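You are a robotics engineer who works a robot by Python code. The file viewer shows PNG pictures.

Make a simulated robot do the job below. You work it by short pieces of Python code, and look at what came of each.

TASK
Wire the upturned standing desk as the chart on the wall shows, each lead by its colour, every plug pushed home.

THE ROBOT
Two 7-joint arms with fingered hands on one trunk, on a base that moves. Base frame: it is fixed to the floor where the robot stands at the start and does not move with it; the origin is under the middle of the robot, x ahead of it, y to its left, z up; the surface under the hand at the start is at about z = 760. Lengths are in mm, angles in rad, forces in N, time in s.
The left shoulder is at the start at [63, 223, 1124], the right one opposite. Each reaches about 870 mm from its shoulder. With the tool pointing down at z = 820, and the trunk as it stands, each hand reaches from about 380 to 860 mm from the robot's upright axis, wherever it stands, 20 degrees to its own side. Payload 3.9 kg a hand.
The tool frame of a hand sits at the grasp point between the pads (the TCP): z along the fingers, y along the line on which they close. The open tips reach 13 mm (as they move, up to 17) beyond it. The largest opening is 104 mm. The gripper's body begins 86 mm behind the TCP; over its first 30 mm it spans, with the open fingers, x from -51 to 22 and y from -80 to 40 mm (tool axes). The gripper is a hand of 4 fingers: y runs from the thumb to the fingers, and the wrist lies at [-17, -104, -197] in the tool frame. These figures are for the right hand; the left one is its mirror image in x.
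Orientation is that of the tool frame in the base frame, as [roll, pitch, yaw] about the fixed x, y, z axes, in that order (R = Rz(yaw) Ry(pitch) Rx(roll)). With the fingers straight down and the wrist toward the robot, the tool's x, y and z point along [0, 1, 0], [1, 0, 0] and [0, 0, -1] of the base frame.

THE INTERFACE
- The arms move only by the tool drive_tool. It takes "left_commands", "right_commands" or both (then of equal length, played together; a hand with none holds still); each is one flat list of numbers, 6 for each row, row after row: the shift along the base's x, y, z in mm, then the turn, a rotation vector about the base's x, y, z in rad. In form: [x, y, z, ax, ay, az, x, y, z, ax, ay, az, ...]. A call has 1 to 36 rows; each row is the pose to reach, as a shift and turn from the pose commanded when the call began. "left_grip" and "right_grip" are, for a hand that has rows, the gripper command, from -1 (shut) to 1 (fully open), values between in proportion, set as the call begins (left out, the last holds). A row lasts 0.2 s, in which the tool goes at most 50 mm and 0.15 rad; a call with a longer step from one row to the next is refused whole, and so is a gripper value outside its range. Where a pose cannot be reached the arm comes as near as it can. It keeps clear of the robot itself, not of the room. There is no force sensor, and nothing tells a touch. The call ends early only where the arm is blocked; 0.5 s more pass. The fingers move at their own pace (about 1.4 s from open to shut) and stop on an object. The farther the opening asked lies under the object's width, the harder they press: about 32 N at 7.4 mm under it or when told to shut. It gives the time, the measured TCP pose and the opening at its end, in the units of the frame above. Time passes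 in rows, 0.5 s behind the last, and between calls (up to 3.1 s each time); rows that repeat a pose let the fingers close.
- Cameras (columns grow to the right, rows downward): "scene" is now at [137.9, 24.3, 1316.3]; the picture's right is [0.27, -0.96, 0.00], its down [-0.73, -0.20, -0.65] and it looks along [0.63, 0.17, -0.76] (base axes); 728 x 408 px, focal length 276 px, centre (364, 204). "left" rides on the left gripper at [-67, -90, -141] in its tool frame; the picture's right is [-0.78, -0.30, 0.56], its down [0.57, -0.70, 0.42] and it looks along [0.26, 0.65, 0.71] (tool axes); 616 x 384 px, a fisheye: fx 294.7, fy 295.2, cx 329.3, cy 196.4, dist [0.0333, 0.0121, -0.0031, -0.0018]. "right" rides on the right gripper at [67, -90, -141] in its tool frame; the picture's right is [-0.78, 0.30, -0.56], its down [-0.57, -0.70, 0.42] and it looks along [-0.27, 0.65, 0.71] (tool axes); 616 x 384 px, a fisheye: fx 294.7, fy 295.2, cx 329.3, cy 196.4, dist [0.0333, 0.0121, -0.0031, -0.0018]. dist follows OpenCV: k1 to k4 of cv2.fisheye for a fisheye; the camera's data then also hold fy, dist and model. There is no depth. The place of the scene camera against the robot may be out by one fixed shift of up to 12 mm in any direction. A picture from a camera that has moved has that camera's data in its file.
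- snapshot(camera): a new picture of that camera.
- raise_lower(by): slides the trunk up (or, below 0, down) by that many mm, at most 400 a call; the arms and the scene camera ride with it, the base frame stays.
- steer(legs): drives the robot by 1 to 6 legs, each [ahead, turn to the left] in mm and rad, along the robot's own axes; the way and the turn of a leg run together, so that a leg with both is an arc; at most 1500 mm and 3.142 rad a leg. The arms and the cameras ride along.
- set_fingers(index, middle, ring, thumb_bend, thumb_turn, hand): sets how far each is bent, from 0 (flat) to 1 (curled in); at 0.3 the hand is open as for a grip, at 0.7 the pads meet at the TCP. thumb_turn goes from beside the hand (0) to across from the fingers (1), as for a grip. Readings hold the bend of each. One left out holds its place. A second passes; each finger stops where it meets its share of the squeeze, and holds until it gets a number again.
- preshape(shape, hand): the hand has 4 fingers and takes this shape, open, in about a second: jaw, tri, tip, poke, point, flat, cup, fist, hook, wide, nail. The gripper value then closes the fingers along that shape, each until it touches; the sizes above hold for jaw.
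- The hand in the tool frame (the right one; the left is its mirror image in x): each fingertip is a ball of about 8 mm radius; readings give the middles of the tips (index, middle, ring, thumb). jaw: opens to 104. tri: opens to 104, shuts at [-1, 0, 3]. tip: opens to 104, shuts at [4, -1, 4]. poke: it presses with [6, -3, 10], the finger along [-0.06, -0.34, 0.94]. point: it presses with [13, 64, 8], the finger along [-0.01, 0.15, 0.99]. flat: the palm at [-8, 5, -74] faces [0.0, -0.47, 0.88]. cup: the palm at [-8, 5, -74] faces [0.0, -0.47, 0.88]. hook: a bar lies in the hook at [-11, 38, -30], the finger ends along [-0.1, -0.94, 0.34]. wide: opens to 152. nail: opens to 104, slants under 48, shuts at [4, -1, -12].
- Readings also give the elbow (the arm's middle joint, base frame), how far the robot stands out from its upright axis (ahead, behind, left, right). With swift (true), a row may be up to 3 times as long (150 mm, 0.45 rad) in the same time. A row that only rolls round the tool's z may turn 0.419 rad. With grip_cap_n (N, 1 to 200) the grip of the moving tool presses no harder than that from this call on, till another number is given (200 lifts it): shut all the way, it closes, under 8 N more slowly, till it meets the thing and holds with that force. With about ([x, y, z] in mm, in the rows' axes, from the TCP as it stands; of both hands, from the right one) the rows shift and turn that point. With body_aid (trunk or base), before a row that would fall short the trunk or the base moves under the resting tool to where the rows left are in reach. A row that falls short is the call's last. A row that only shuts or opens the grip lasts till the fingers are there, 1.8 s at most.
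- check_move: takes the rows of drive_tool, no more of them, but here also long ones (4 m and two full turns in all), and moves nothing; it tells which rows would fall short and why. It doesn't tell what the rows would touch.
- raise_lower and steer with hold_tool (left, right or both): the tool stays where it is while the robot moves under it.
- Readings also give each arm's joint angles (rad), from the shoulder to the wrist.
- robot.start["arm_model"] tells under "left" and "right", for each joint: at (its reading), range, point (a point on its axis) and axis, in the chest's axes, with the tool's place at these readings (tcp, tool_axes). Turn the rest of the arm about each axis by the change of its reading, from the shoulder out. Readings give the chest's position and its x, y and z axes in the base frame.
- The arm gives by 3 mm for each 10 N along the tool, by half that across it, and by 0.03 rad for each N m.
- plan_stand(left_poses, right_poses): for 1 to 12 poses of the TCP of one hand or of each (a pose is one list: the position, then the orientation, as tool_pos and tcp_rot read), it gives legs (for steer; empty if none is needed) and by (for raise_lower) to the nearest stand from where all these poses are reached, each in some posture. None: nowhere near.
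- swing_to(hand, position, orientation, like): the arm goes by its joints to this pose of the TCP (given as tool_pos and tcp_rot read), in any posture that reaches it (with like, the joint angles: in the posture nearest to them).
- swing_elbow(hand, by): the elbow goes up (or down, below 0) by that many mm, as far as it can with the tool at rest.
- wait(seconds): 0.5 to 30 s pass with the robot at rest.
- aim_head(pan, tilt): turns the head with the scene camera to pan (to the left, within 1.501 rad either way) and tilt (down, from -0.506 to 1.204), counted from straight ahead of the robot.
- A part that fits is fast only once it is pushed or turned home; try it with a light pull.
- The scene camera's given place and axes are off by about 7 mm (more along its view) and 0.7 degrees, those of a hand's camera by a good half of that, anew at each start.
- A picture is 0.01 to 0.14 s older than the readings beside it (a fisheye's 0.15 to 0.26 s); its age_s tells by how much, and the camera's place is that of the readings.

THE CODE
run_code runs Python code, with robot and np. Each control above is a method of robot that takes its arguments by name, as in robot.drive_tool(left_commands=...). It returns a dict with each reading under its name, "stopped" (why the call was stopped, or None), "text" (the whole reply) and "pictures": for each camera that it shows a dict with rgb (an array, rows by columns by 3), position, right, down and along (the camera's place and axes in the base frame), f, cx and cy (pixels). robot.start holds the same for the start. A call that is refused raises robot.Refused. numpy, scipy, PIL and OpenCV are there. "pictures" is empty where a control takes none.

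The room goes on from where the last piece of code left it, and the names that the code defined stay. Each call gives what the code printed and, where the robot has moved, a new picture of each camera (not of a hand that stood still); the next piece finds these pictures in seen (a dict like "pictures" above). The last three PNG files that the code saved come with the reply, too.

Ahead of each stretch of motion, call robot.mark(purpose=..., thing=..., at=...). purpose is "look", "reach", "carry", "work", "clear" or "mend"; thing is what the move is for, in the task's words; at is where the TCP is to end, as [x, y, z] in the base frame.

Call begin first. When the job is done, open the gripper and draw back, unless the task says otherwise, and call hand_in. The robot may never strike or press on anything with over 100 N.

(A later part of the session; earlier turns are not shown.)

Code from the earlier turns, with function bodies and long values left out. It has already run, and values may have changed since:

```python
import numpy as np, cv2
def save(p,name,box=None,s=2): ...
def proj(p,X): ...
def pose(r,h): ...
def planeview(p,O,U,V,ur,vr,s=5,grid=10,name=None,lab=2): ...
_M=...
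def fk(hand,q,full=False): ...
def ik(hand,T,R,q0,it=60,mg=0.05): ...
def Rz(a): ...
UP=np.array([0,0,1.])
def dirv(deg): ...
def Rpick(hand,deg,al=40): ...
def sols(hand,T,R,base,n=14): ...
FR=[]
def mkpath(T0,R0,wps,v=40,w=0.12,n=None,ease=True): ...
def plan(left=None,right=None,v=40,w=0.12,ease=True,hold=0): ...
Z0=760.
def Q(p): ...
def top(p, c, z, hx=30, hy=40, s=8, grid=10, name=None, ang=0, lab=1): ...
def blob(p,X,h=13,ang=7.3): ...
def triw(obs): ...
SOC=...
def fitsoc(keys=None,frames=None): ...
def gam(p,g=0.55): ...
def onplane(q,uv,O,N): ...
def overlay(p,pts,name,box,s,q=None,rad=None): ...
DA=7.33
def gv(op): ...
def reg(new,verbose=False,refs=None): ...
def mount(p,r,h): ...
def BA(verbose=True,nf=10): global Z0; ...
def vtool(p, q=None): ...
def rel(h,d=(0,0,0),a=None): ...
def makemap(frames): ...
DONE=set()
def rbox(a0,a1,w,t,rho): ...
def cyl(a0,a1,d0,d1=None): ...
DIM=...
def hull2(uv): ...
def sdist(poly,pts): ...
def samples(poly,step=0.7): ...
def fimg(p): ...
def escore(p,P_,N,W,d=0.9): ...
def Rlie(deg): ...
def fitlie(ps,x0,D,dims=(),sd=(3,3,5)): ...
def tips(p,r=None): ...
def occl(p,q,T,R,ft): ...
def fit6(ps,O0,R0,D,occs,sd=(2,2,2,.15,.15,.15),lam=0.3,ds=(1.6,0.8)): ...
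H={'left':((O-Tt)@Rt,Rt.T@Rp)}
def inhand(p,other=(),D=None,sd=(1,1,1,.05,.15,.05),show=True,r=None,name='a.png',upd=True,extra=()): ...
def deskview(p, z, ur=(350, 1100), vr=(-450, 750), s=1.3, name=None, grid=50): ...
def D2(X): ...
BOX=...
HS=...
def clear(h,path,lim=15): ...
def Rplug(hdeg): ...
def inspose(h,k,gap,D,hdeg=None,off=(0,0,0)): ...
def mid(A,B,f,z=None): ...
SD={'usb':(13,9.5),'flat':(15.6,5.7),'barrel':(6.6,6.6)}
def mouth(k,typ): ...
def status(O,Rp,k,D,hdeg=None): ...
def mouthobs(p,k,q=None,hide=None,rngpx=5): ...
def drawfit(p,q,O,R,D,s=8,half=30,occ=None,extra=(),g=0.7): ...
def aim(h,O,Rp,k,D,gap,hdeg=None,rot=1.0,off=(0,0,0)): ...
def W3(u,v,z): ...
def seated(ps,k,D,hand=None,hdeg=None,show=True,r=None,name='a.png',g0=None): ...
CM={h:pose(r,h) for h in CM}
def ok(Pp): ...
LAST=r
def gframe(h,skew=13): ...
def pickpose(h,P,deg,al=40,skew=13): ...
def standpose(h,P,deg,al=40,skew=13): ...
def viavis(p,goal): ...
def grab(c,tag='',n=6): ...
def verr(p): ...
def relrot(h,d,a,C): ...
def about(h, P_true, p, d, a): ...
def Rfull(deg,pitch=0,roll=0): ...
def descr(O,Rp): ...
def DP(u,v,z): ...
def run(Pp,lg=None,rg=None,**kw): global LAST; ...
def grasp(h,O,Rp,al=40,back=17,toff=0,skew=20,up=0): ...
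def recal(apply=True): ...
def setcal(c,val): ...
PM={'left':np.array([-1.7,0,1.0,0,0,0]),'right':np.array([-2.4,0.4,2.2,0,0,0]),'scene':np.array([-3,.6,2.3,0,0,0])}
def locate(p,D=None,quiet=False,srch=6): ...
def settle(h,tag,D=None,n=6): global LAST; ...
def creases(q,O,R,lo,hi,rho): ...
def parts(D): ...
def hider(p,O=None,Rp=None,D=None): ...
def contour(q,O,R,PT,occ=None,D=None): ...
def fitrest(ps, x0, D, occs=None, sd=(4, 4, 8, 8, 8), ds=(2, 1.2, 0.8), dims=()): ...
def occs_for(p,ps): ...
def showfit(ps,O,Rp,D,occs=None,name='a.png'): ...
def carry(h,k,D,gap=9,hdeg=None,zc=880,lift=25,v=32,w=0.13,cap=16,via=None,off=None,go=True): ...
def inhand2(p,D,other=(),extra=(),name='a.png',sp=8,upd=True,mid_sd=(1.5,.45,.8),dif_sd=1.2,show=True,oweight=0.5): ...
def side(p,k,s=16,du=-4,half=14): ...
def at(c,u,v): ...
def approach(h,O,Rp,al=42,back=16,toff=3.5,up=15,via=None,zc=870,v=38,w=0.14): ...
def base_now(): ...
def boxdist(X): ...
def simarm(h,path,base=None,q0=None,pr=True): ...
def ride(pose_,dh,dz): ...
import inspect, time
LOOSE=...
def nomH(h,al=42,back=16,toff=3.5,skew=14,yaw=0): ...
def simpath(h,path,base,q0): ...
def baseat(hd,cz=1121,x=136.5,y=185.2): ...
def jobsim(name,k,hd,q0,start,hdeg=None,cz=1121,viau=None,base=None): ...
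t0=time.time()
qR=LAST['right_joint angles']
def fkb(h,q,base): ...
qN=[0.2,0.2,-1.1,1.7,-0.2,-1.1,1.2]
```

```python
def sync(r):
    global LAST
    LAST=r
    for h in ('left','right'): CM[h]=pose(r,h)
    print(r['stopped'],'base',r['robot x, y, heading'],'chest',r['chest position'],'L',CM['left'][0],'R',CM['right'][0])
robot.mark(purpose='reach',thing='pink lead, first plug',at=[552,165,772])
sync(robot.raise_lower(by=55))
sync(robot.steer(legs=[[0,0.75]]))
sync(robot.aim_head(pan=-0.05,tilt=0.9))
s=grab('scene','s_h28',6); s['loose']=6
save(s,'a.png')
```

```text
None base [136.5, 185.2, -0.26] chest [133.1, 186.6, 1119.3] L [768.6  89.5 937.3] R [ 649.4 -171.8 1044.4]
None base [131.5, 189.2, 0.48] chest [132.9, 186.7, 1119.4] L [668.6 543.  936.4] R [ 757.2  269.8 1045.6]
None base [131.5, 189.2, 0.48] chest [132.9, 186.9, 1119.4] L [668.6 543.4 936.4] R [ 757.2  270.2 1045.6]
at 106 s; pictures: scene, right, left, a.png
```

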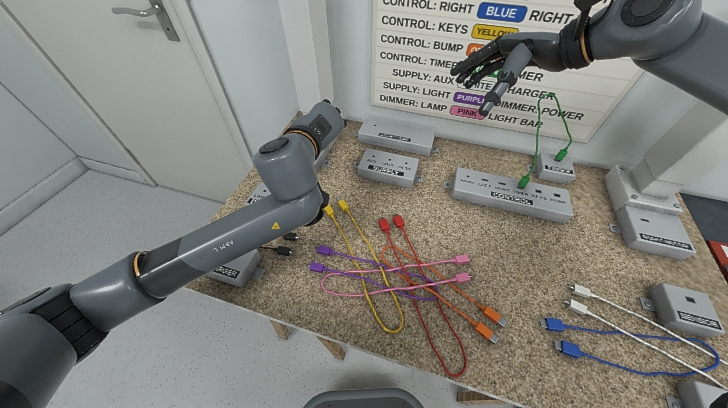

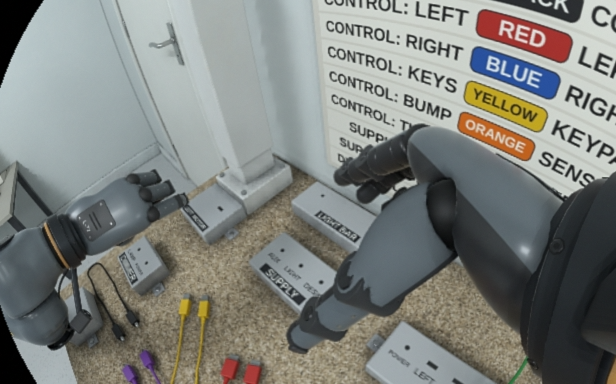

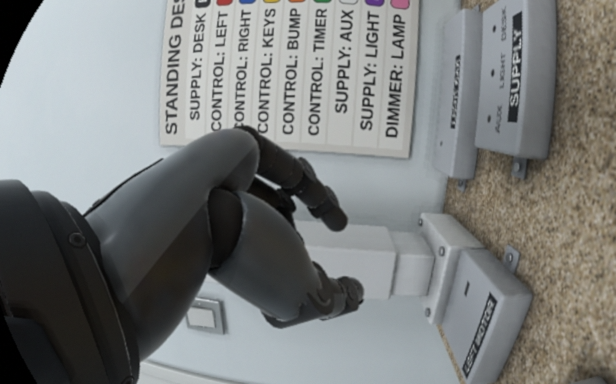

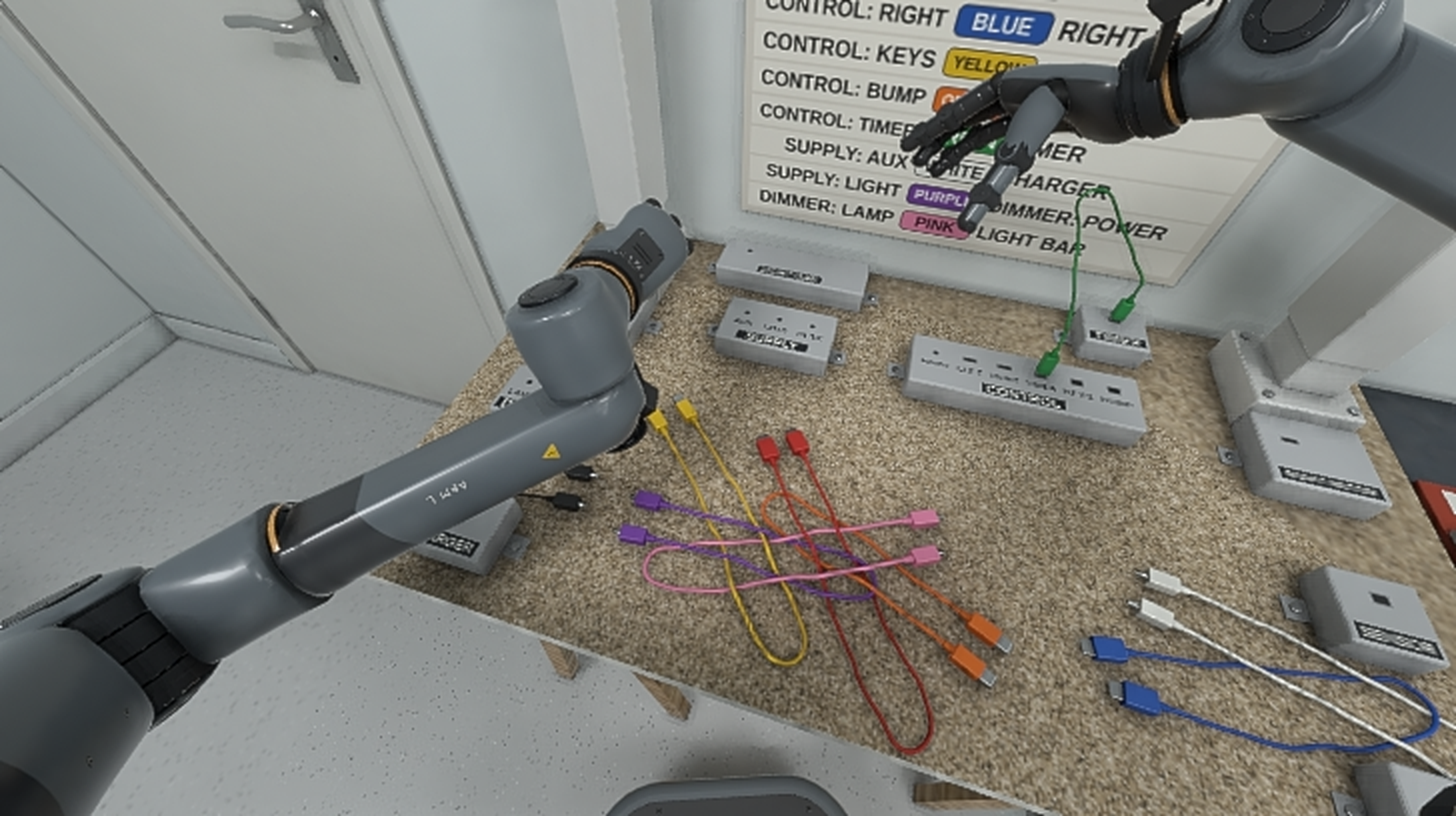

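```python
s.pop('loose',None); locate(s); rr=locate(grab('right','r_h28',6)); ll=locate(grab('left','l_h28',6))
verr(rr); verr(ll)
planeview(Q(s),[0,0,Z0+4],-dirv(DA+90),-dirv(DA),(-440,30),(-740,-380),3.2,50,'a.png',1)
print([ (p['cam'],p['tag']) for p in FR])
O2,Rp2=fitrest([s],[560.8,152.3,-53.5,0,0],DIM['barrel'])
```

```text
locate scene 500 med px 0.06 0 dev [ 1.2 -1.7 -0.5  0.3 -0.2  1. ] sd [0.24 0.26 0.17]
locate right 282 med px 0.09 5 dev [ 1.3  0.4  0.  -0.6  2.3 -0.1] sd [0.24 0.23 0.15]
locate left 102 med px 0.08 5 dev [ 0.5 -0.6 -0.2  0.   0.7 -0.9] sd [0.11 0.18 0.15]
vis-cmd (u,v,z) [-3.9   0.57  1.19] rot mrad [-0.6  3.2 -0.1]
vis-cmd (u,v,z) [-1.05 -0.79  2.55] rot mrad [-2.3  1.7 -0.9]
[('scene', 'start'), ('right', 'start'), ('left', 'start'), ('scene', 'start'), ('scene', 'st'), ('left', 'st'), ('right', 'st'), ('left', 'a'), ('right', 'a'), ('left', 'b'), ('right', 'b'), ('scene', 'b'), ('left', 'c'), ('left', 'e'), ('right', 'e'), ('scene', 'e'), ('left', 'f'), ('right', 'f'), ('left', 'g'), ('right', 'g'), ('left', 'h'), ('right', 'h'), ('left', 'i'), ('right', 'i'), ('left', 'j'), ('right', 'j'), ('scene', 'chart'), ('left', 'k'), ('right', 'k'), ('left', 'l'), ('right', 'l'), ('left', 'm'), ('left', 'm'), ('left', 'm'), ('left', 'n'), ('left', 'n'), ('left', 'n'), ('left', 'n'), ('left', 'n'), ('left', 'n'), ('right', 'n'), ('left', 'n'), ('left', 'n'), ('left', 'n'), ('left', 'n'), ('left', 'n'), ('left', 'n'), ('left', 'n'), ('left', 'n'), ('right', 'n'), ('scene', 'n'), ('left', 'o'), ('right', 'o'), ('scene', 'o'), ('left', 'p'), ('left', 'p'), ('right', 'p'), ('left', 'q'), ('right', 'q'), ('left', 'q'), ('right', 'q'), ('scene', 'q'), ('left', 'q'), ('right', 'q'), ('left', 'r'), ('right', 'r'), ('left', 'r'), ('right', 'r'), ('left', 'r'),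 ('left', 'r'), ('left', 'r'), ('left', 's'), ('right', 's'), ('scene', 't'), ('scene', 's_now'), ('scene', 's_now'), ('scene', 's_h28'), ('right', 'r_h28'), ('left', 'l_h28')]
O [561.05 152.57 768.73] desk [575.93  79.74 768.73] dir -49.9 pitch(nose down) 6.2 roll 5.5
score 54.0 {}
at 106 s; pictures: a.png
```

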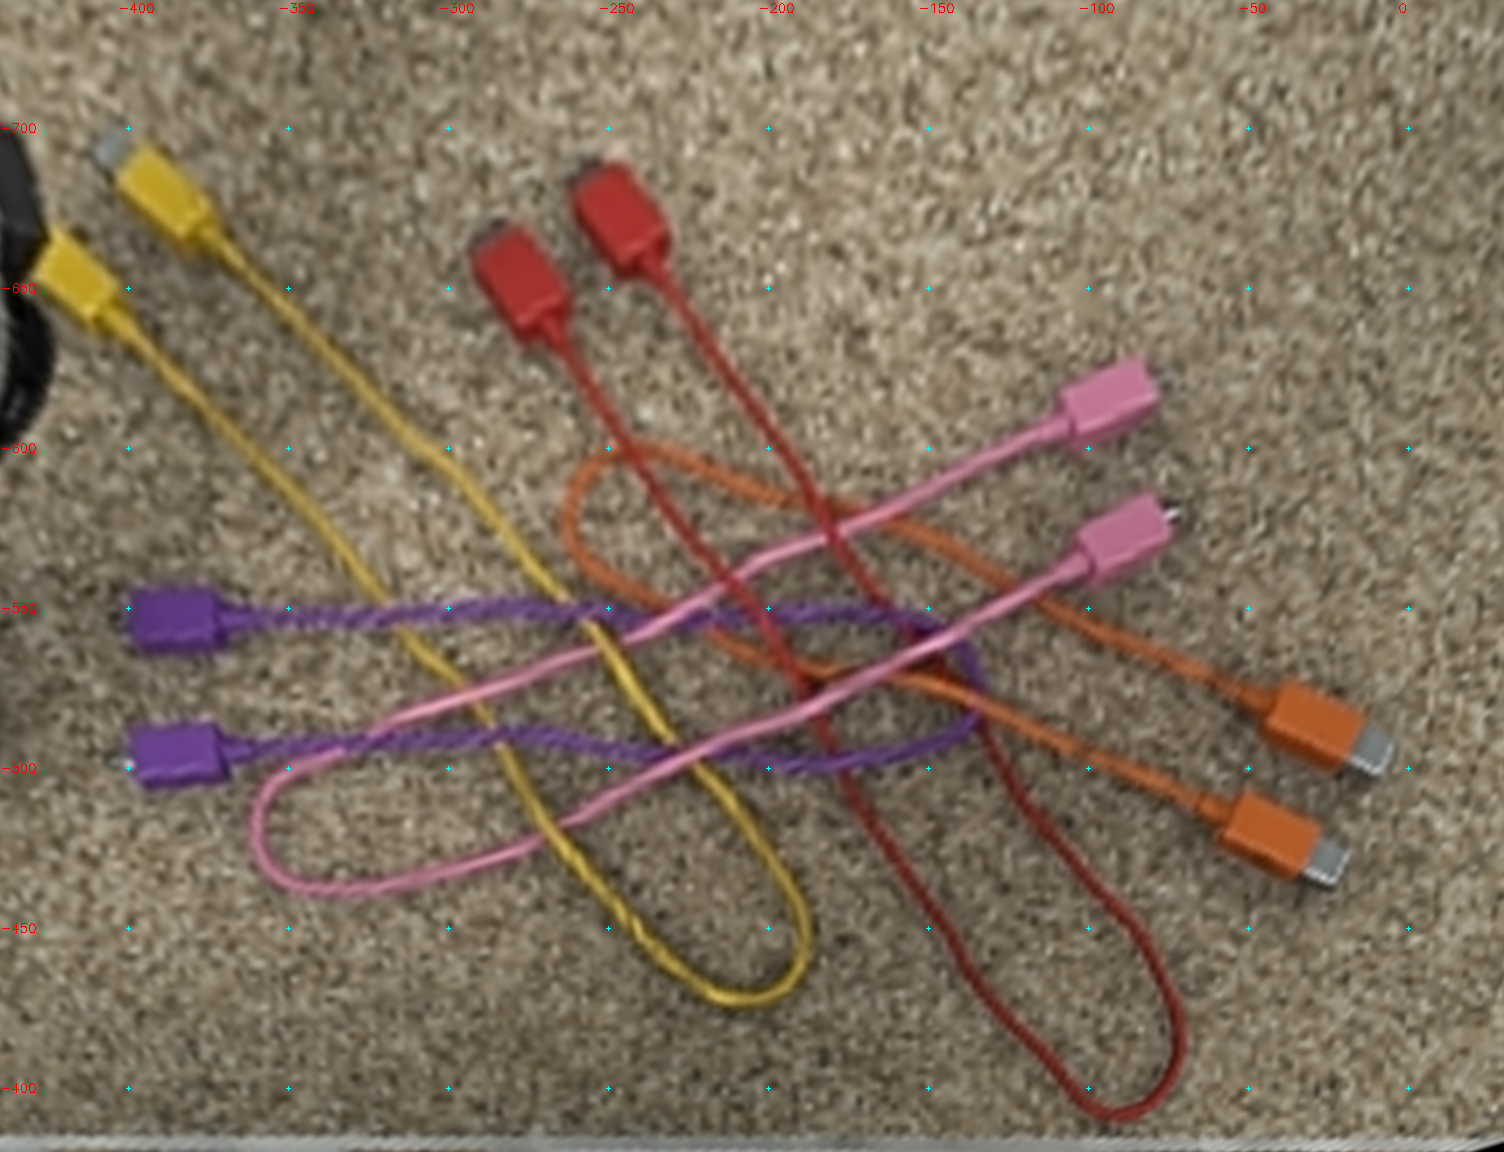

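```python
C=DP(530,240,Z0+3)
cand=[]
for i,p in enumerate(FR):
    q=Q(p); d=np.linalg.norm(C-q['position']); uv=proj(q,C); Hh,Ww=p['rgb'].shape[:2]
    if 0<uv[0]<Ww and 0<uv[1]<Hh and (C-q['position'])@q['along']>0: cand.append((round(d),i,p['cam'],p['tag'],uv.round(0).tolist(),round(float(q['position'][2]))))
cand.sort(); 
for c in cand[:40]: print(c)
```

```text
(452, 2, 'left', 'start', [490.0, 144.0], 1135)
(524, 1, 'right', 'start', [34.0, 248.0], 1245)
(546, 74, 'scene', 's_now', [301.0, 268.0], 1246)
(549, 50, 'scene', 'n', [302.0, 267.0], 1250)
(549, 61, 'scene', 'q', [302.0, 267.0], 1249)
(549, 73, 'scene', 't', [302.0, 267.0], 1249)
(549, 75, 'scene', 's_now', [302.0, 267.0], 1249)
(550, 53, 'scene', 'o', [302.0, 267.0], 1250)
(565, 8, 'right', 'a', [28.0, 370.0], 1198)
(591, 76, 'scene', 's_h28', [386.0, 275.0], 1303)
(596, 15, 'scene', 'e', [306.0, 280.0], 1303)
(597, 11, 'scene', 'b', [306.0, 281.0], 1304)
(599, 4, 'scene', 'st', [307.0, 279.0], 1305)
(629, 14, 'right', 'e', [47.0, 362.0], 1147)
(629, 17, 'right', 'f', [47.0, 361.0], 1148)
(629, 21, 'right', 'h', [47.0, 362.0], 1147)
(629, 23, 'right', 'i', [47.0, 361.0], 1147)
(629, 25, 'right', 'j', [47.0, 361.0], 1148)
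(629, 28, 'right', 'k', [47.0, 362.0], 1148)
(629, 30, 'right', 'l', [47.0, 362.0], 1147)
(629, 40, 'right', 'n', [48.0, 361.0], 1148)
(629, 49, 'right', 'n', [48.0, 362.0], 1148)
(629, 52, 'right', 'o', [48.0, 362.0], 1147)
(629, 56, 'right', 'p', [48.0, 362.0], 1148)
(629, 58, 'right', 'q', [48.0, 362.0], 1148)
(629, 63, 'right', 'q', [48.0, 362.0], 1148)
(629, 65, 'right', 'r', [48.0, 362.0], 1148)
(629, 67, 'right', 'r', [48.0, 362.0], 1148)
(629, 72, 'right', 's', [48.0, 362.0], 1148)
(630, 10, 'right', 'b', [48.0, 362.0], 1148)
(630, 19, 'right', 'g', [47.0, 361.0], 1147)
(630, 60, 'right', 'q', [48.0, 362.0], 1148)
(706, 3, 'scene', 'start', [363.0, 230.0], 1314)
(708, 0, 'scene', 'start', [293.0, 220.0], 1309)
at 106 s; pictures: none, as the robot has not moved
```

```python
def heap(p,name=None,s=4.5): return planeview(Q(gam(p,0.8)),[0,0,Z0+4],-dirv(DA+90),-dirv(DA),(-390,-60),(-620,-440),s,0,name,0)
for i,n in ((2,'a.png'),(75,'b.png'),(76,'c.png')):
    try: heap(FR[i],n)
    except Exception as e:
        planeview(Q(gam(FR[i],0.8)),[0,0,Z0+4],-dirv(DA+90),-dirv(DA),(-390,-60),(-620,-440),4.5,1000,n,0)
```

```text
at 106 s; pictures: a.png, b.png, c.png
```

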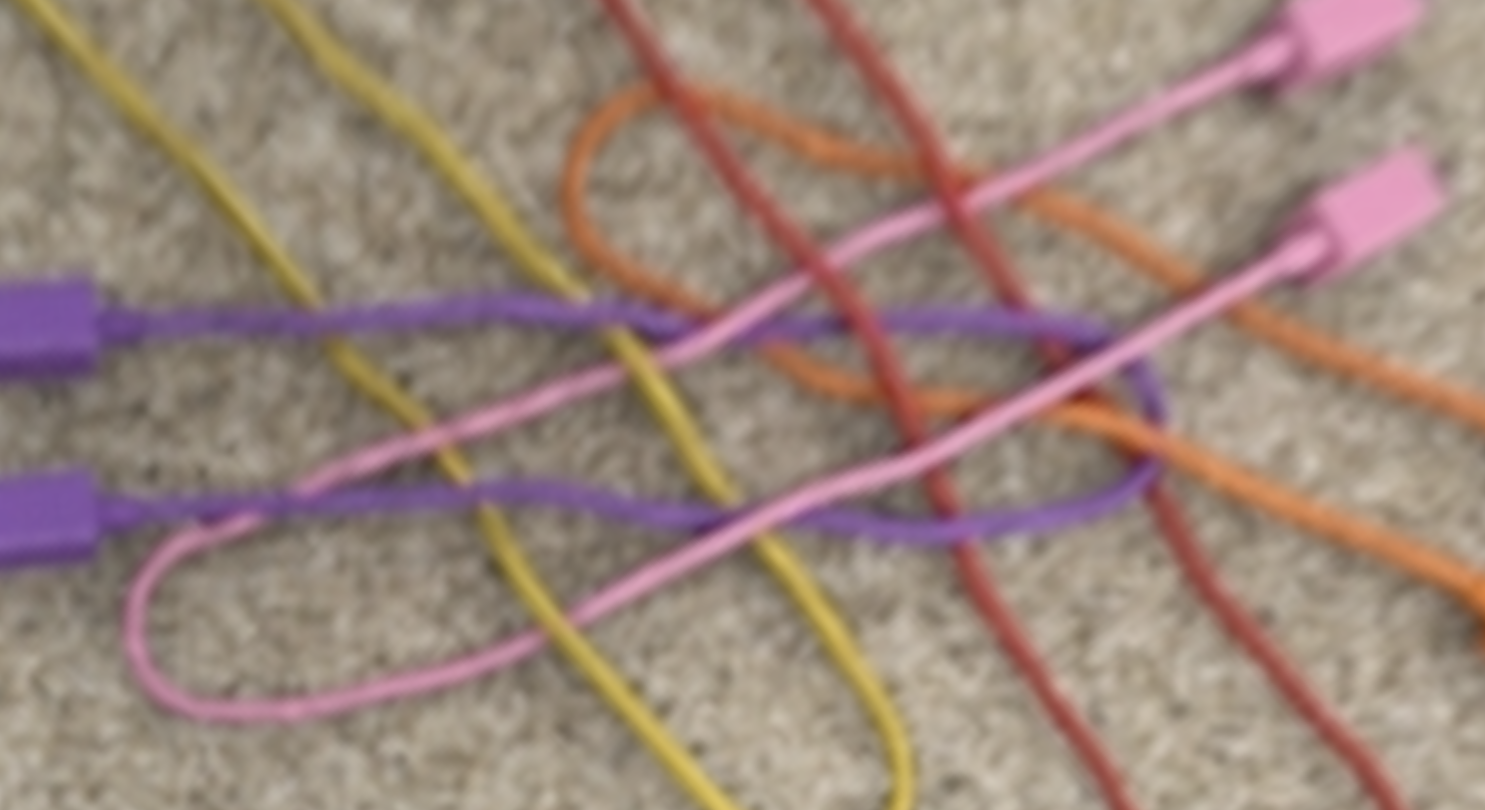

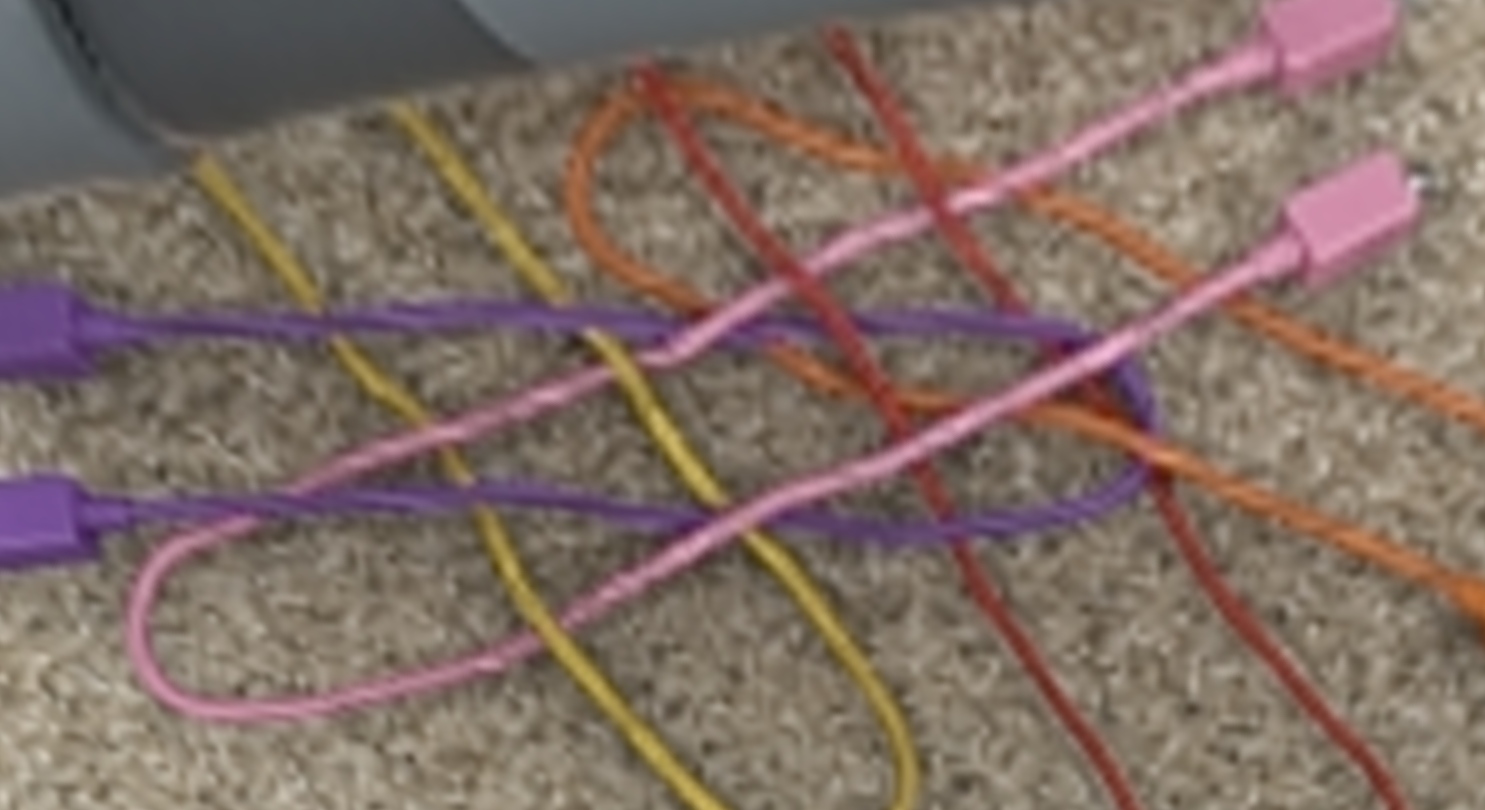

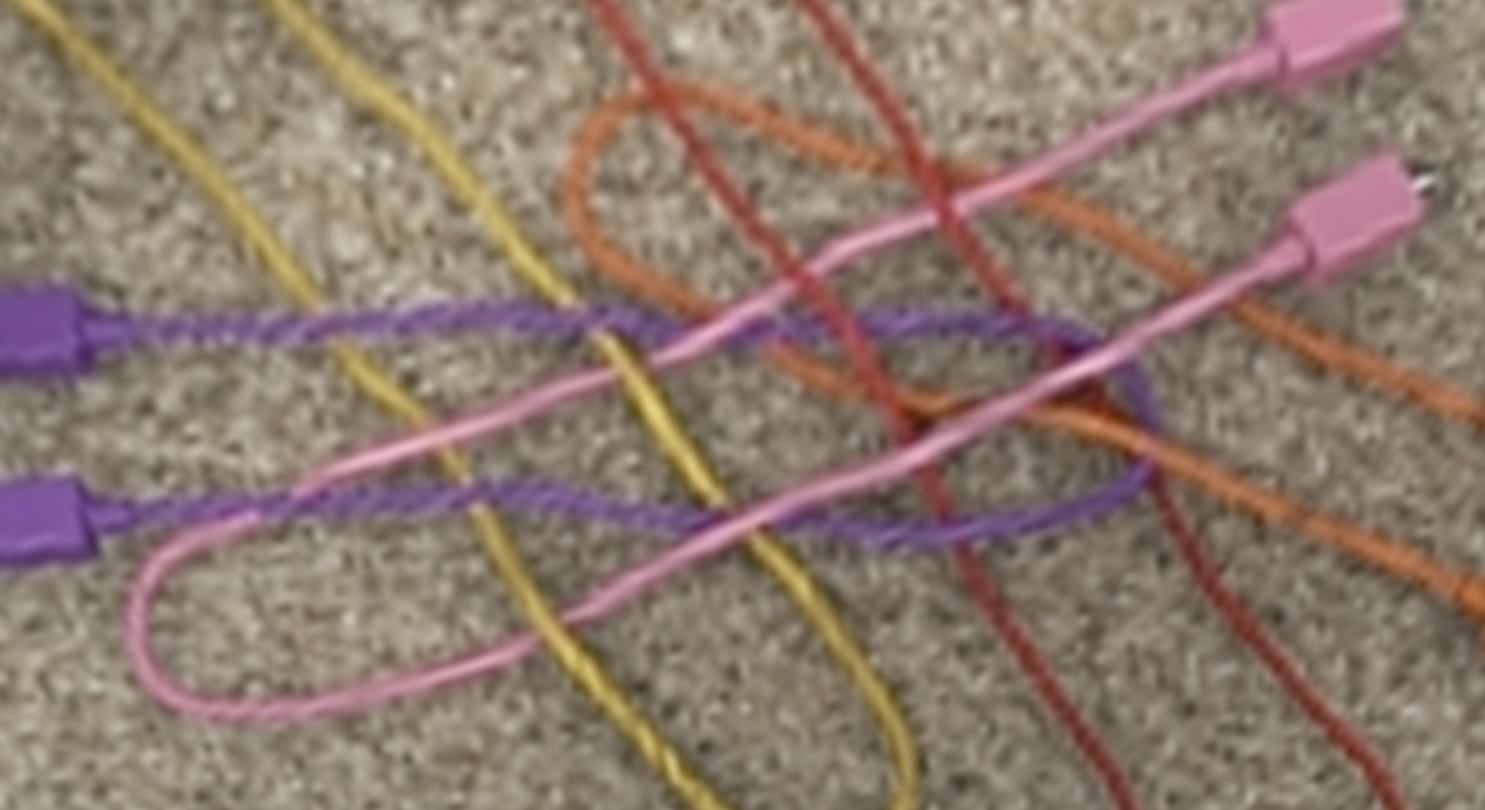

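```python
Db=DIM['barrel']
def mindist(h,T,R,skip=('desk',),pr=False):
    best=(99,)
    B=dict(BOX); B.update({'plug '+s:(D2(SOC[s])[0]-7,D2(SOC[s])[0]+7,D2(SOC[s])[1]-10,D2(SOC[s])[1]+10,798,838) for s in DONE})
    for k,(c,rad) in HS.items():
        c=np.array(c,float)*[1 if h=='left' else -1,1,1]; X=D2(T+R@c)
        for b,(u0,u1,v0,v1,z0,z1) in B.items():
            if b in skip and k in ('idxDIP','thIP'): continue
            d=np.linalg.norm(np.maximum(0,np.maximum([u0,v0,z0]-X,X-[u1,v1,z1])))-rad
            if d<best[0]: best=(round(float(d),1),k,b)
    return best
ps=[s,rr]
Ob,Rb=fitrest(ps,[493,524.9,-76.5,0,0],Db); Ob2,Rb2=fitrest(ps,[456.1,516.5,-76.7,0,0],Db)
top(s,Ob2,Z0+6,110,130,4,20,'a.png',DA); top(rr,Ob2,Z0+6,110,130,4,20,'b.png',DA)
for nm,O,d in (('far',Ob,-76.5),('near',Ob2,-76.7)):
    for al in (42,35,28,20):
        print(nm,al,[ (y,mindist('left',*grasp('left',O,Rfull(d+y),al,16,3.5,14))) for y in (-10,-5,0,5,10)])
H0=dict(H)
for al in (42,35,28,20):
    H['left']=nomH('left',al); print(al,[(k,hd,mindist('left',*inspose('left',k,-7,Db,hd))) for k,hd in (('DESK',0),('POWER',-30))])
```

```text
O [493.33 524.92 768.77] desk [556.27 457.69 768.77] dir -74.8 pitch(nose down) -0.2 roll -3.3
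score 56.9 {}
O [456.24 516.26 768.3 ] desk [518.38 453.83 768.3 ] dir -77.3 pitch(nose down) 1.3 roll -0.0
score 55.5 {}
far 42 [(-10, (-8.0, 'idxPIP', 'DIMMER')), (-5, (-8.0, 'idxPIP', 'DIMMER')), (0, (-8.0, 'idxPIP', 'DIMMER')), (5, (-5.1, 'idxPIP', 'DIMMER')), (10, (-0.8, 'idxPIP', 'DIMMER'))]
far 35 [(-10, (-5.3, 'midPIP', 'DIMMER')), (-5, (-4.8, 'idxPIP', 'DIMMER')), (0, (-4.8, 'idxPIP', 'DIMMER')), (5, (-3.5, 'idxPIP', 'DIMMER')), (10, (-0.5, 'idxPIP', 'DIMMER'))]
far 28 [(-10, (-5.2, 'midPIP', 'DIMMER')), (-5, (-2.0, 'idxPIP', 'DIMMER')), (0, (-2.0, 'idxPIP', 'DIMMER')), (5, (-1.5, 'idxPIP', 'DIMMER')), (10, (0.5, 'idxPIP', 'DIMMER'))]
far 20 [(-10, (-4.9, 'midPIP', 'DIMMER')), (-5, (-0.7, 'midPIP', 'DIMMER')), (0, (0.9, 'idxPIP', 'DIMMER')), (5, (0.7, 'idxPIP', 'DIMMER')), (10, (1.8, 'idxPIP', 'DIMMER'))]
near 42 [(-10, (4.0, 'ringPIP', 'desk')), (-5, (2.3, 'ringDIP', 'CHG')), (0, (-3.8, 'ringDIP', 'CHG')), (5, (-9.0, 'ringDIP', 'CHG')), (10, (-9.0, 'ringDIP', 'CHG'))]
near 35 [(-10, (8.4, 'ringDIP', 'CHG')), (-5, (2.3, 'ringDIP', 'CHG')), (0, (-3.6, 'ringDIP', 'CHG')), (5, (-9.0, 'ringDIP', 'CHG')), (10, (-9.0, 'ringDIP', 'CHG'))]
near 28 [(-10, (8.2, 'ringDIP', 'CHG')), (-5, (2.4, 'ringDIP', 'CHG')), (0, (-3.3, 'ringDIP', 'CHG')), (5, (-8.9, 'ringDIP', 'CHG')), (10, (-9.0, 'ringDIP', 'CHG'))]
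near 20 [(-10, (8.5, 'ringDIP', 'CHG')), (-5, (3.3, 'ringDIP', 'CHG')), (0, (-1.5, 'ringDIP', 'CHG')), (5, (-4.5, 'ringDIP', 'CHG')), (10, (-4.6, 'ringDIP', 'CHG'))]
42 [('DESK', 0, (15.5, 'thIP', 'SUPPLY')), ('POWER', -30, (16.4, 'thIP', 'CONTROL'))]
35 [('DESK', 0, (12.8, 'thIP', 'SUPPLY')), ('POWER', -30, (13.9, 'thIP', 'CONTROL'))]
28 [('DESK', 0, (10.0, 'thIP', 'SUPPLY')), ('POWER', -30, (11.3, 'thIP', 'CONTROL'))]
20 [('DESK', 0, (0.5, 'cam', 'desk')), ('POWER', -30, (0.5, 'cam', 'desk'))]
at 106 s; pictures: a.png, b.png
```

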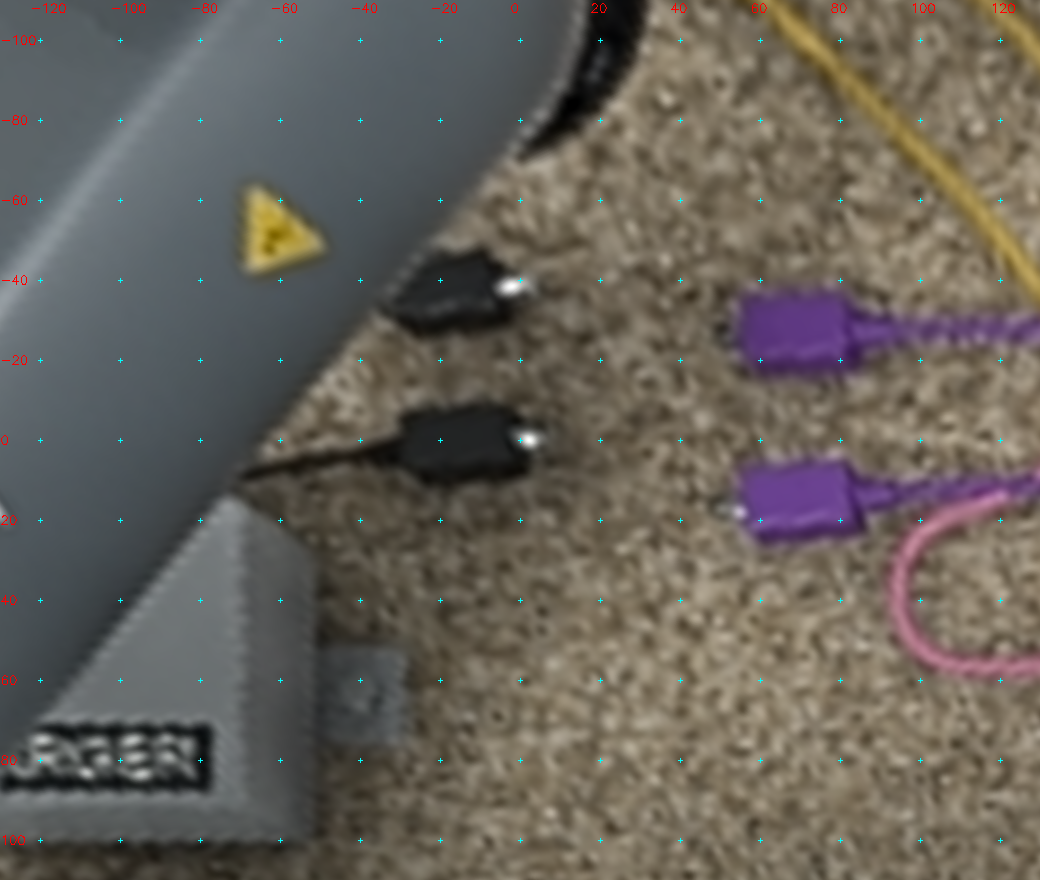

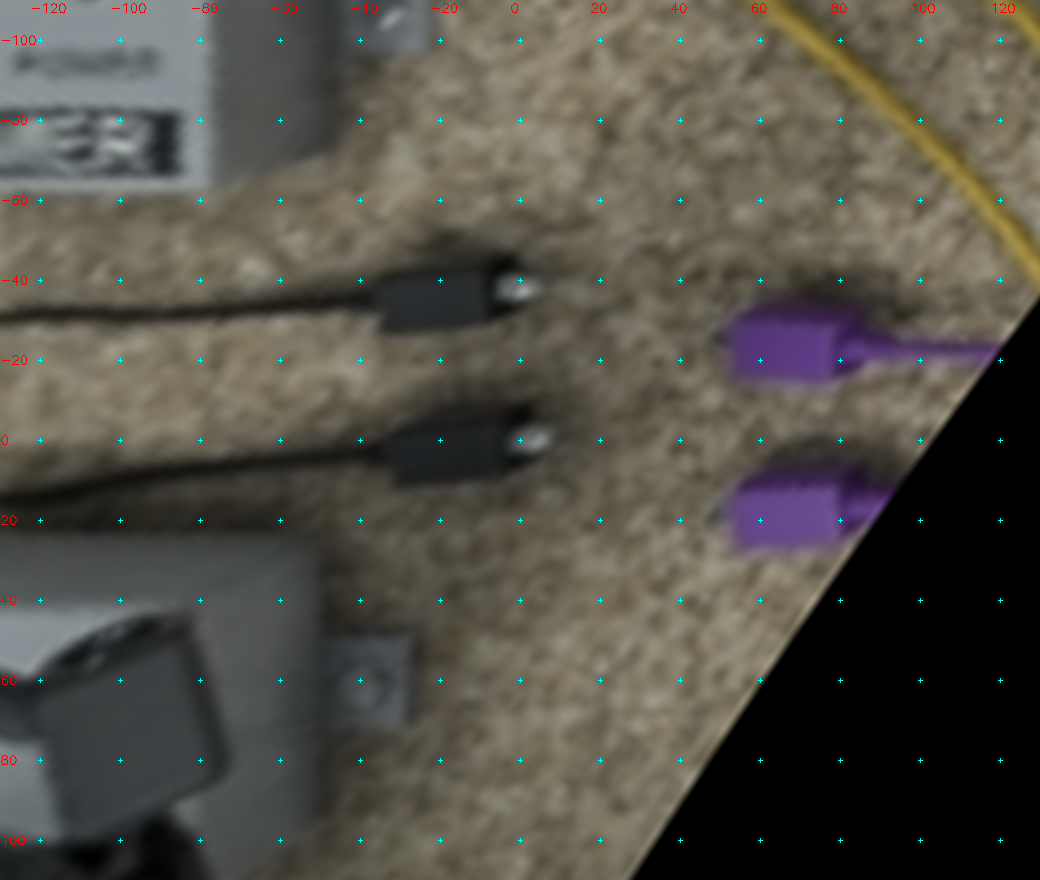

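```python
H.update(H0); BOX['CHG']=(418,493,503,597,762,798.4); print(SD)
def gskew(h,skew=14):
    return gframe(h,skew)
for al in (42,38,34):
    print(al,[(y,b,mindist('left',*grasp('left',Ob2,Rfull(-77+y),al,b,3.5,14))) for y in (-12,-10,-8) for b in (14,16)])
base=base_now()
Tw=DP(680,-10,935); Rw=Rpick('right',100)
o=sols('right',Tw,Rw,base,60); o=[x for x in o if x[0][5]<0]; o.sort(key=lambda t:-t[2])
for q,el,m in o[:10]: print(q.round(2),el.round(0),round(m,2))
def jswing(h,q0,q1,n=12):
    for f in np.linspace(0,1,n):
        q=np.array(q0)+f*(np.array(q1)-q0); T,R=fkb(h,q,base_now()); print(round(f,2),D2(T).round(0),'cam',D2(T+R@np.array([67 if h=='right' else -67,-90,-141])).round(0),mindist(h,T,R))
jswing('right',LAST['right_joint angles'],o[0][0])
```

```text
{'usb': (12.8, 8.8), 'flat': (15.6, 5.7), 'barrel': (6.6, 6.6)}
42 [(-12, 14, (4.0, 'ringPIP', 'desk')), (-12, 16, (4.0, 'ringPIP', 'desk')), (-10, 14, (4.0, 'ringPIP', 'desk')), (-10, 16, (4.0, 'ringPIP', 'desk')), (-8, 14, (3.3, 'ringDIP', 'CHG')), (-8, 16, (3.4, 'ringDIP', 'CHG'))]
38 [(-12, 14, (8.1, 'ringDIP', 'CHG')), (-12, 16, (8.2, 'ringPIP', 'desk')), (-10, 14, (5.7, 'ringDIP', 'CHG')), (-10, 16, (5.9, 'ringDIP', 'CHG')), (-8, 14, (3.3, 'ringDIP', 'CHG')), (-8, 16, (3.4, 'ringDIP', 'CHG'))]
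34 [(-12, 14, (8.0, 'ringDIP', 'CHG')), (-12, 16, (8.2, 'ringDIP', 'CHG')), (-10, 14, (5.6, 'ringDIP', 'CHG')), (-10, 16, (5.8, 'ringDIP', 'CHG')), (-8, 14, (3.2, 'ringDIP', 'CHG')), (-8, 16, (3.3, 'ringDIP', 'CHG'))]
[ 2.09  0.21  2.29  2.13 -1.09 -1.64 -1.35] [ 523.  194. 1270.] 0.28
[ 0.8   2.36 -1.19  2.41  2.72 -0.15  0.04] [ 351. -209. 1287.] 0.1
[-1.01  1.27  0.76  2.43  1.45 -0.58  0.9 ] [ 305. -273. 1110.] 0.08
[-0.68  0.99  0.61  2.44  1.34 -0.9   0.83] [ 296. -251. 1011.] 0.07
[-0.59  0.88  0.58  2.45  1.29 -1.02  0.8 ] [ 296. -234.  976.] 0.06
[-0.37  0.6   0.56  2.45  1.17 -1.32  0.7 ] [ 305. -170.  900.] 0.06
[-0.18  0.35  0.59  2.45  1.03 -1.58  0.59] [324. -94. 854.] 0.06
[-0.22  0.41  0.58  2.45  1.07 -1.52  0.62] [ 318. -113.  862.] 0.06
[ 1.75 -0.09  2.01  2.19 -0.76 -1.96 -1.09] [ 514.  246. 1152.] 0.05
[-1.1   1.33  0.82  2.42  1.47 -0.51  0.91] [ 309. -274. 1133.] 0.05
0.0 [ 784.  171. 1046.] cam [ 719.   97. 1197.] (99,)
0.09 [ 765.  238. 1273.] cam [ 667.  109. 1350.] (99,)
0.18 [ 670.  212. 1491.] cam [ 577.   59. 1472.] (99,)
0.27 [ 534.   92. 1643.] cam [ 480.  -41. 1533.] (99,)
0.36 [ 407.  -93. 1690.] cam [ 407. -162. 1523.] (99,)
0.45 [ 334. -292. 1626.] cam [ 377. -271. 1452.] (99,)
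0.55 [ 337. -447. 1479.] cam [ 395. -337. 1349.] (99,)
0.64 [ 410. -516. 1295.] cam [ 446. -348. 1242.] (99,)
0.73 [ 520. -483. 1124.] cam [ 509. -306. 1158.] (99,)
0.82 [ 623. -361. 1001.] cam [ 560. -229. 1106.] (99,)
0.91 [ 682. -188.  940.] cam [ 588. -138. 1086.] (99,)
1.0 [680. -10. 935.] cam [ 592.  -53. 1086.] (99,)
at 106 s; pictures: none, as the robot has not moved
```

```python
q0=np.array(LAST['right_joint angles']); rg=_M['right'][5]
res=[]
for u,v,z in [(720,-20,980),(740,-40,1000),(700,0,1050),(720,-120,960),(700,-200,950),(750,20,1060)]:
  for yaw in (10,40,70,100,130):
    T=DP(u,v,z); R=Rpick('right',yaw); B=Rz(np.radians(base[2])); C=np.array([base[0],base[1],base[3]])
    for qs in ([0.3,0.9,-0.7,1.7,-0.5,-1.0,1.8],[0.3,0.9,-0.3,1.9,0.7,-1.0,1.0],q0):
        q,o=ik('right',B.T@(T-C),B.T@R,qs,80,0.25)
        if o:
            cam=T+R@np.array([67,-90,-141]); al=R@np.array([-0.27,0.65,0.71]); d=SOC['DESK']-cam; ang=np.degrees(np.arccos(d@al/np.linalg.norm(d)))
            print((u,v,z),yaw,q.round(1),'elb',(B@fk('right',q,True)[2][3]+C).round(0),'view',round(ang),round(np.linalg.norm(d)))
```

```text
(720, -20, 980) 130 [-0.1  2.3 -0.6  1.9  0.4  0.9  2. ] elb [ 431. -168. 1295.] view 11 525
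(720, -20, 980) 130 [-0.2  1.2  0.5  2.   2.  -1.3  0.2] elb [ 411. -232. 1033.] view 11 525
(740, -40, 1000) 100 [-0.9  1.4  0.9  2.2  1.8 -0.7  0.8] elb [ 350. -267. 1131.] view 28 530
(740, -40, 1000) 100 [-0.4  1.1  0.7  2.2  1.5 -1.1  0.8] elb [ 363. -243. 1014.] view 28 530
(740, -40, 1000) 130 [-0.2  2.3 -0.6  1.7  0.4  1.   2.1] elb [ 438. -161. 1297.] view 12 546
(740, -40, 1000) 130 [-0.1  1.3  0.5  1.8  2.  -1.3  0.2] elb [ 428. -227. 1043.] view 12 546
(700, 0, 1050) 10 [-0.3  2.3  0.5  2.2 -1.7  1.6 -0.2] elb [ 443. -136. 1315.] view 62 476
(700, 0, 1050) 130 [ 0.4  2.3 -0.9  1.9  0.2  0.9  2.3] elb [ 390. -188. 1299.] view 5 566
(700, 0, 1050) 130 [-0.2  1.2  0.6  2.   2.  -1.4  0.4] elb [ 421. -229. 1036.] view 5 566
(720, -120, 960) 100 [-0.9  1.2  0.9  2.1  1.9 -0.8  0.4] elb [ 310. -272. 1095.] view 33 570
(720, -120, 960) 100 [-0.6  1.   0.8  2.1  1.7 -1.1  0.5] elb [ 315. -253. 1019.] view 33 570
(720, -120, 960) 130 [-0.9  1.7  0.5  1.4 -0.3  1.1  2.4] elb [ 403. -246. 1168.] view 19 589
(720, -120, 960) 130 [-0.4  1.3  0.6  1.7  2.1 -1.4 -0.1] elb [ 393. -245. 1050.] view 19 589
(700, -200, 950) 100 [-0.7  1.   0.9  1.9  1.9 -1.1  0.2] elb [ 293. -259. 1031.] view 37 634
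(700, -200, 950) 130 [-0.7  1.5  0.4  1.2 -0.5  1.4  2.4] elb [ 387. -256. 1119.] view 23 655
(700, -200, 950) 130 [-0.4  1.2  0.7  1.5  2.1 -1.5 -0.2] elb [ 381. -249. 1052.] view 23 655
(750, 20, 1060) 40 [ 0.3  2.3 -0.1  2.2 -1.8  1.1 -0.7] elb [ 401. -172. 1311.] view 50 486
(750, 20, 1060) 100 [-0.5  1.5  0.8  2.2  1.6 -0.9  1. ] elb [ 396. -253. 1112.] view 24 534
(750, 20, 1060) 100 [-0.1  1.2  0.6  2.3  1.4 -1.2  1. ] elb [ 422. -221. 1017.] view 24 534
(750, 20, 1060) 130 [-0.1  2.3 -0.4  1.7  0.3  0.9  2.3] elb [ 433. -158. 1303.] view 9 546
(750, 20, 1060) 130 [ 0.1  1.3  0.4  1.9  1.9 -1.4  0.4] elb [ 468. -204. 1049.] view 9 546
at 106 s; pictures: none, as the robot has not moved
```

```python
Rg=Rfull(-77-10)
gp=grasp('left',Ob2,Rg,38,15,3.5,14,18); gp=(gp[0]-PM['left'][:3]+W3(0,1,0),gp[1]); pre=(gp[0]+UP*35,gp[1])
v1=mid(CM['left'],pre,0.75,900); v1=(v1[0]+W3(15,-20,0),v1[1])
Pp=plan(left=[v1,pre,gp],v=38,w=0.14,hold=1); print(len(Pp['left'])); clear('left',Pp['left'],15); simarm('left',Pp['left']); print(ok(Pp))
```

```text
16
clear left [(8.3, ('ringDIP', 'CHG'), 14)]
left fail [] margin 0.16 worst (84, 'fore', 'CHG', 15) end q [-0.14  0.68 -0.16  2.23  1.04 -1.17  0.51] elbow [ -0. 570. 890.]
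True
at 106 s; pictures: scene
```

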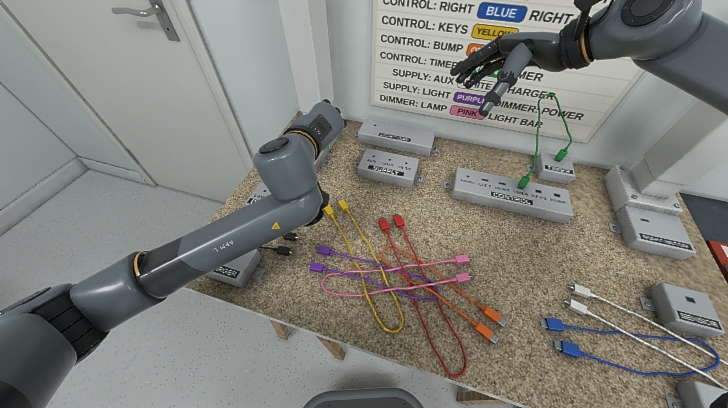

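```python
robot.mark(purpose='reach',thing='black lead, first plug',at=[float(x) for x in gp[0]-UP*18])
run(Pp,lg=gv(26))
p=settle('left','bk1'); rr=locate(grab('right','bk1',6)); 
oc=occs_for(p,[p,rr])
O,Rp=fitrest([p],[Ob2[0],Ob2[1],-77,0,0],Db,oc[:1]); showfit([p,rr],O,Rp,Db,oc)
save(gam(p,0.7),'b.png'); save(gam(rr,0.7),'c.png',(0,200,260,384),5)
```

```text
left pos [456.3 537.7 790.3] err [-0.37  0.11  1.13] rot err mrad [-4.  0.  3.] open 24.1 idx [-9.  19.5  4.9] thumb [ -0.1 -23.    3.1] elbow [1.8, 571.8, 892.1] q [-0.143, 0.675, -0.152, 2.236, 1.038, -1.168, 0.517] chest z 1119.5
locate left 295 med px 0.08 5 dev [ 1.  -0.5  1.6  1.5  0.5 -0.5] sd [0.05 0.07 0.08]
vis-cmd (u,v,z) [-1.85 -1.02  4.33] rot mrad [-2.4  0.6  3.8]
locate right 268 med px 0.08 5 dev [ 2.   0.3 -0.5 -0.5  3.1  0.1] sd [0.25 0.24 0.15]
O [457.   516.67 768.68] desk [519.18 454.15 768.68] dir -74.6 pitch(nose down) -0.5 roll 1.2
score 49.3 {}
at 109 s; pictures: scene, left, a.png, b.png, c.png
```

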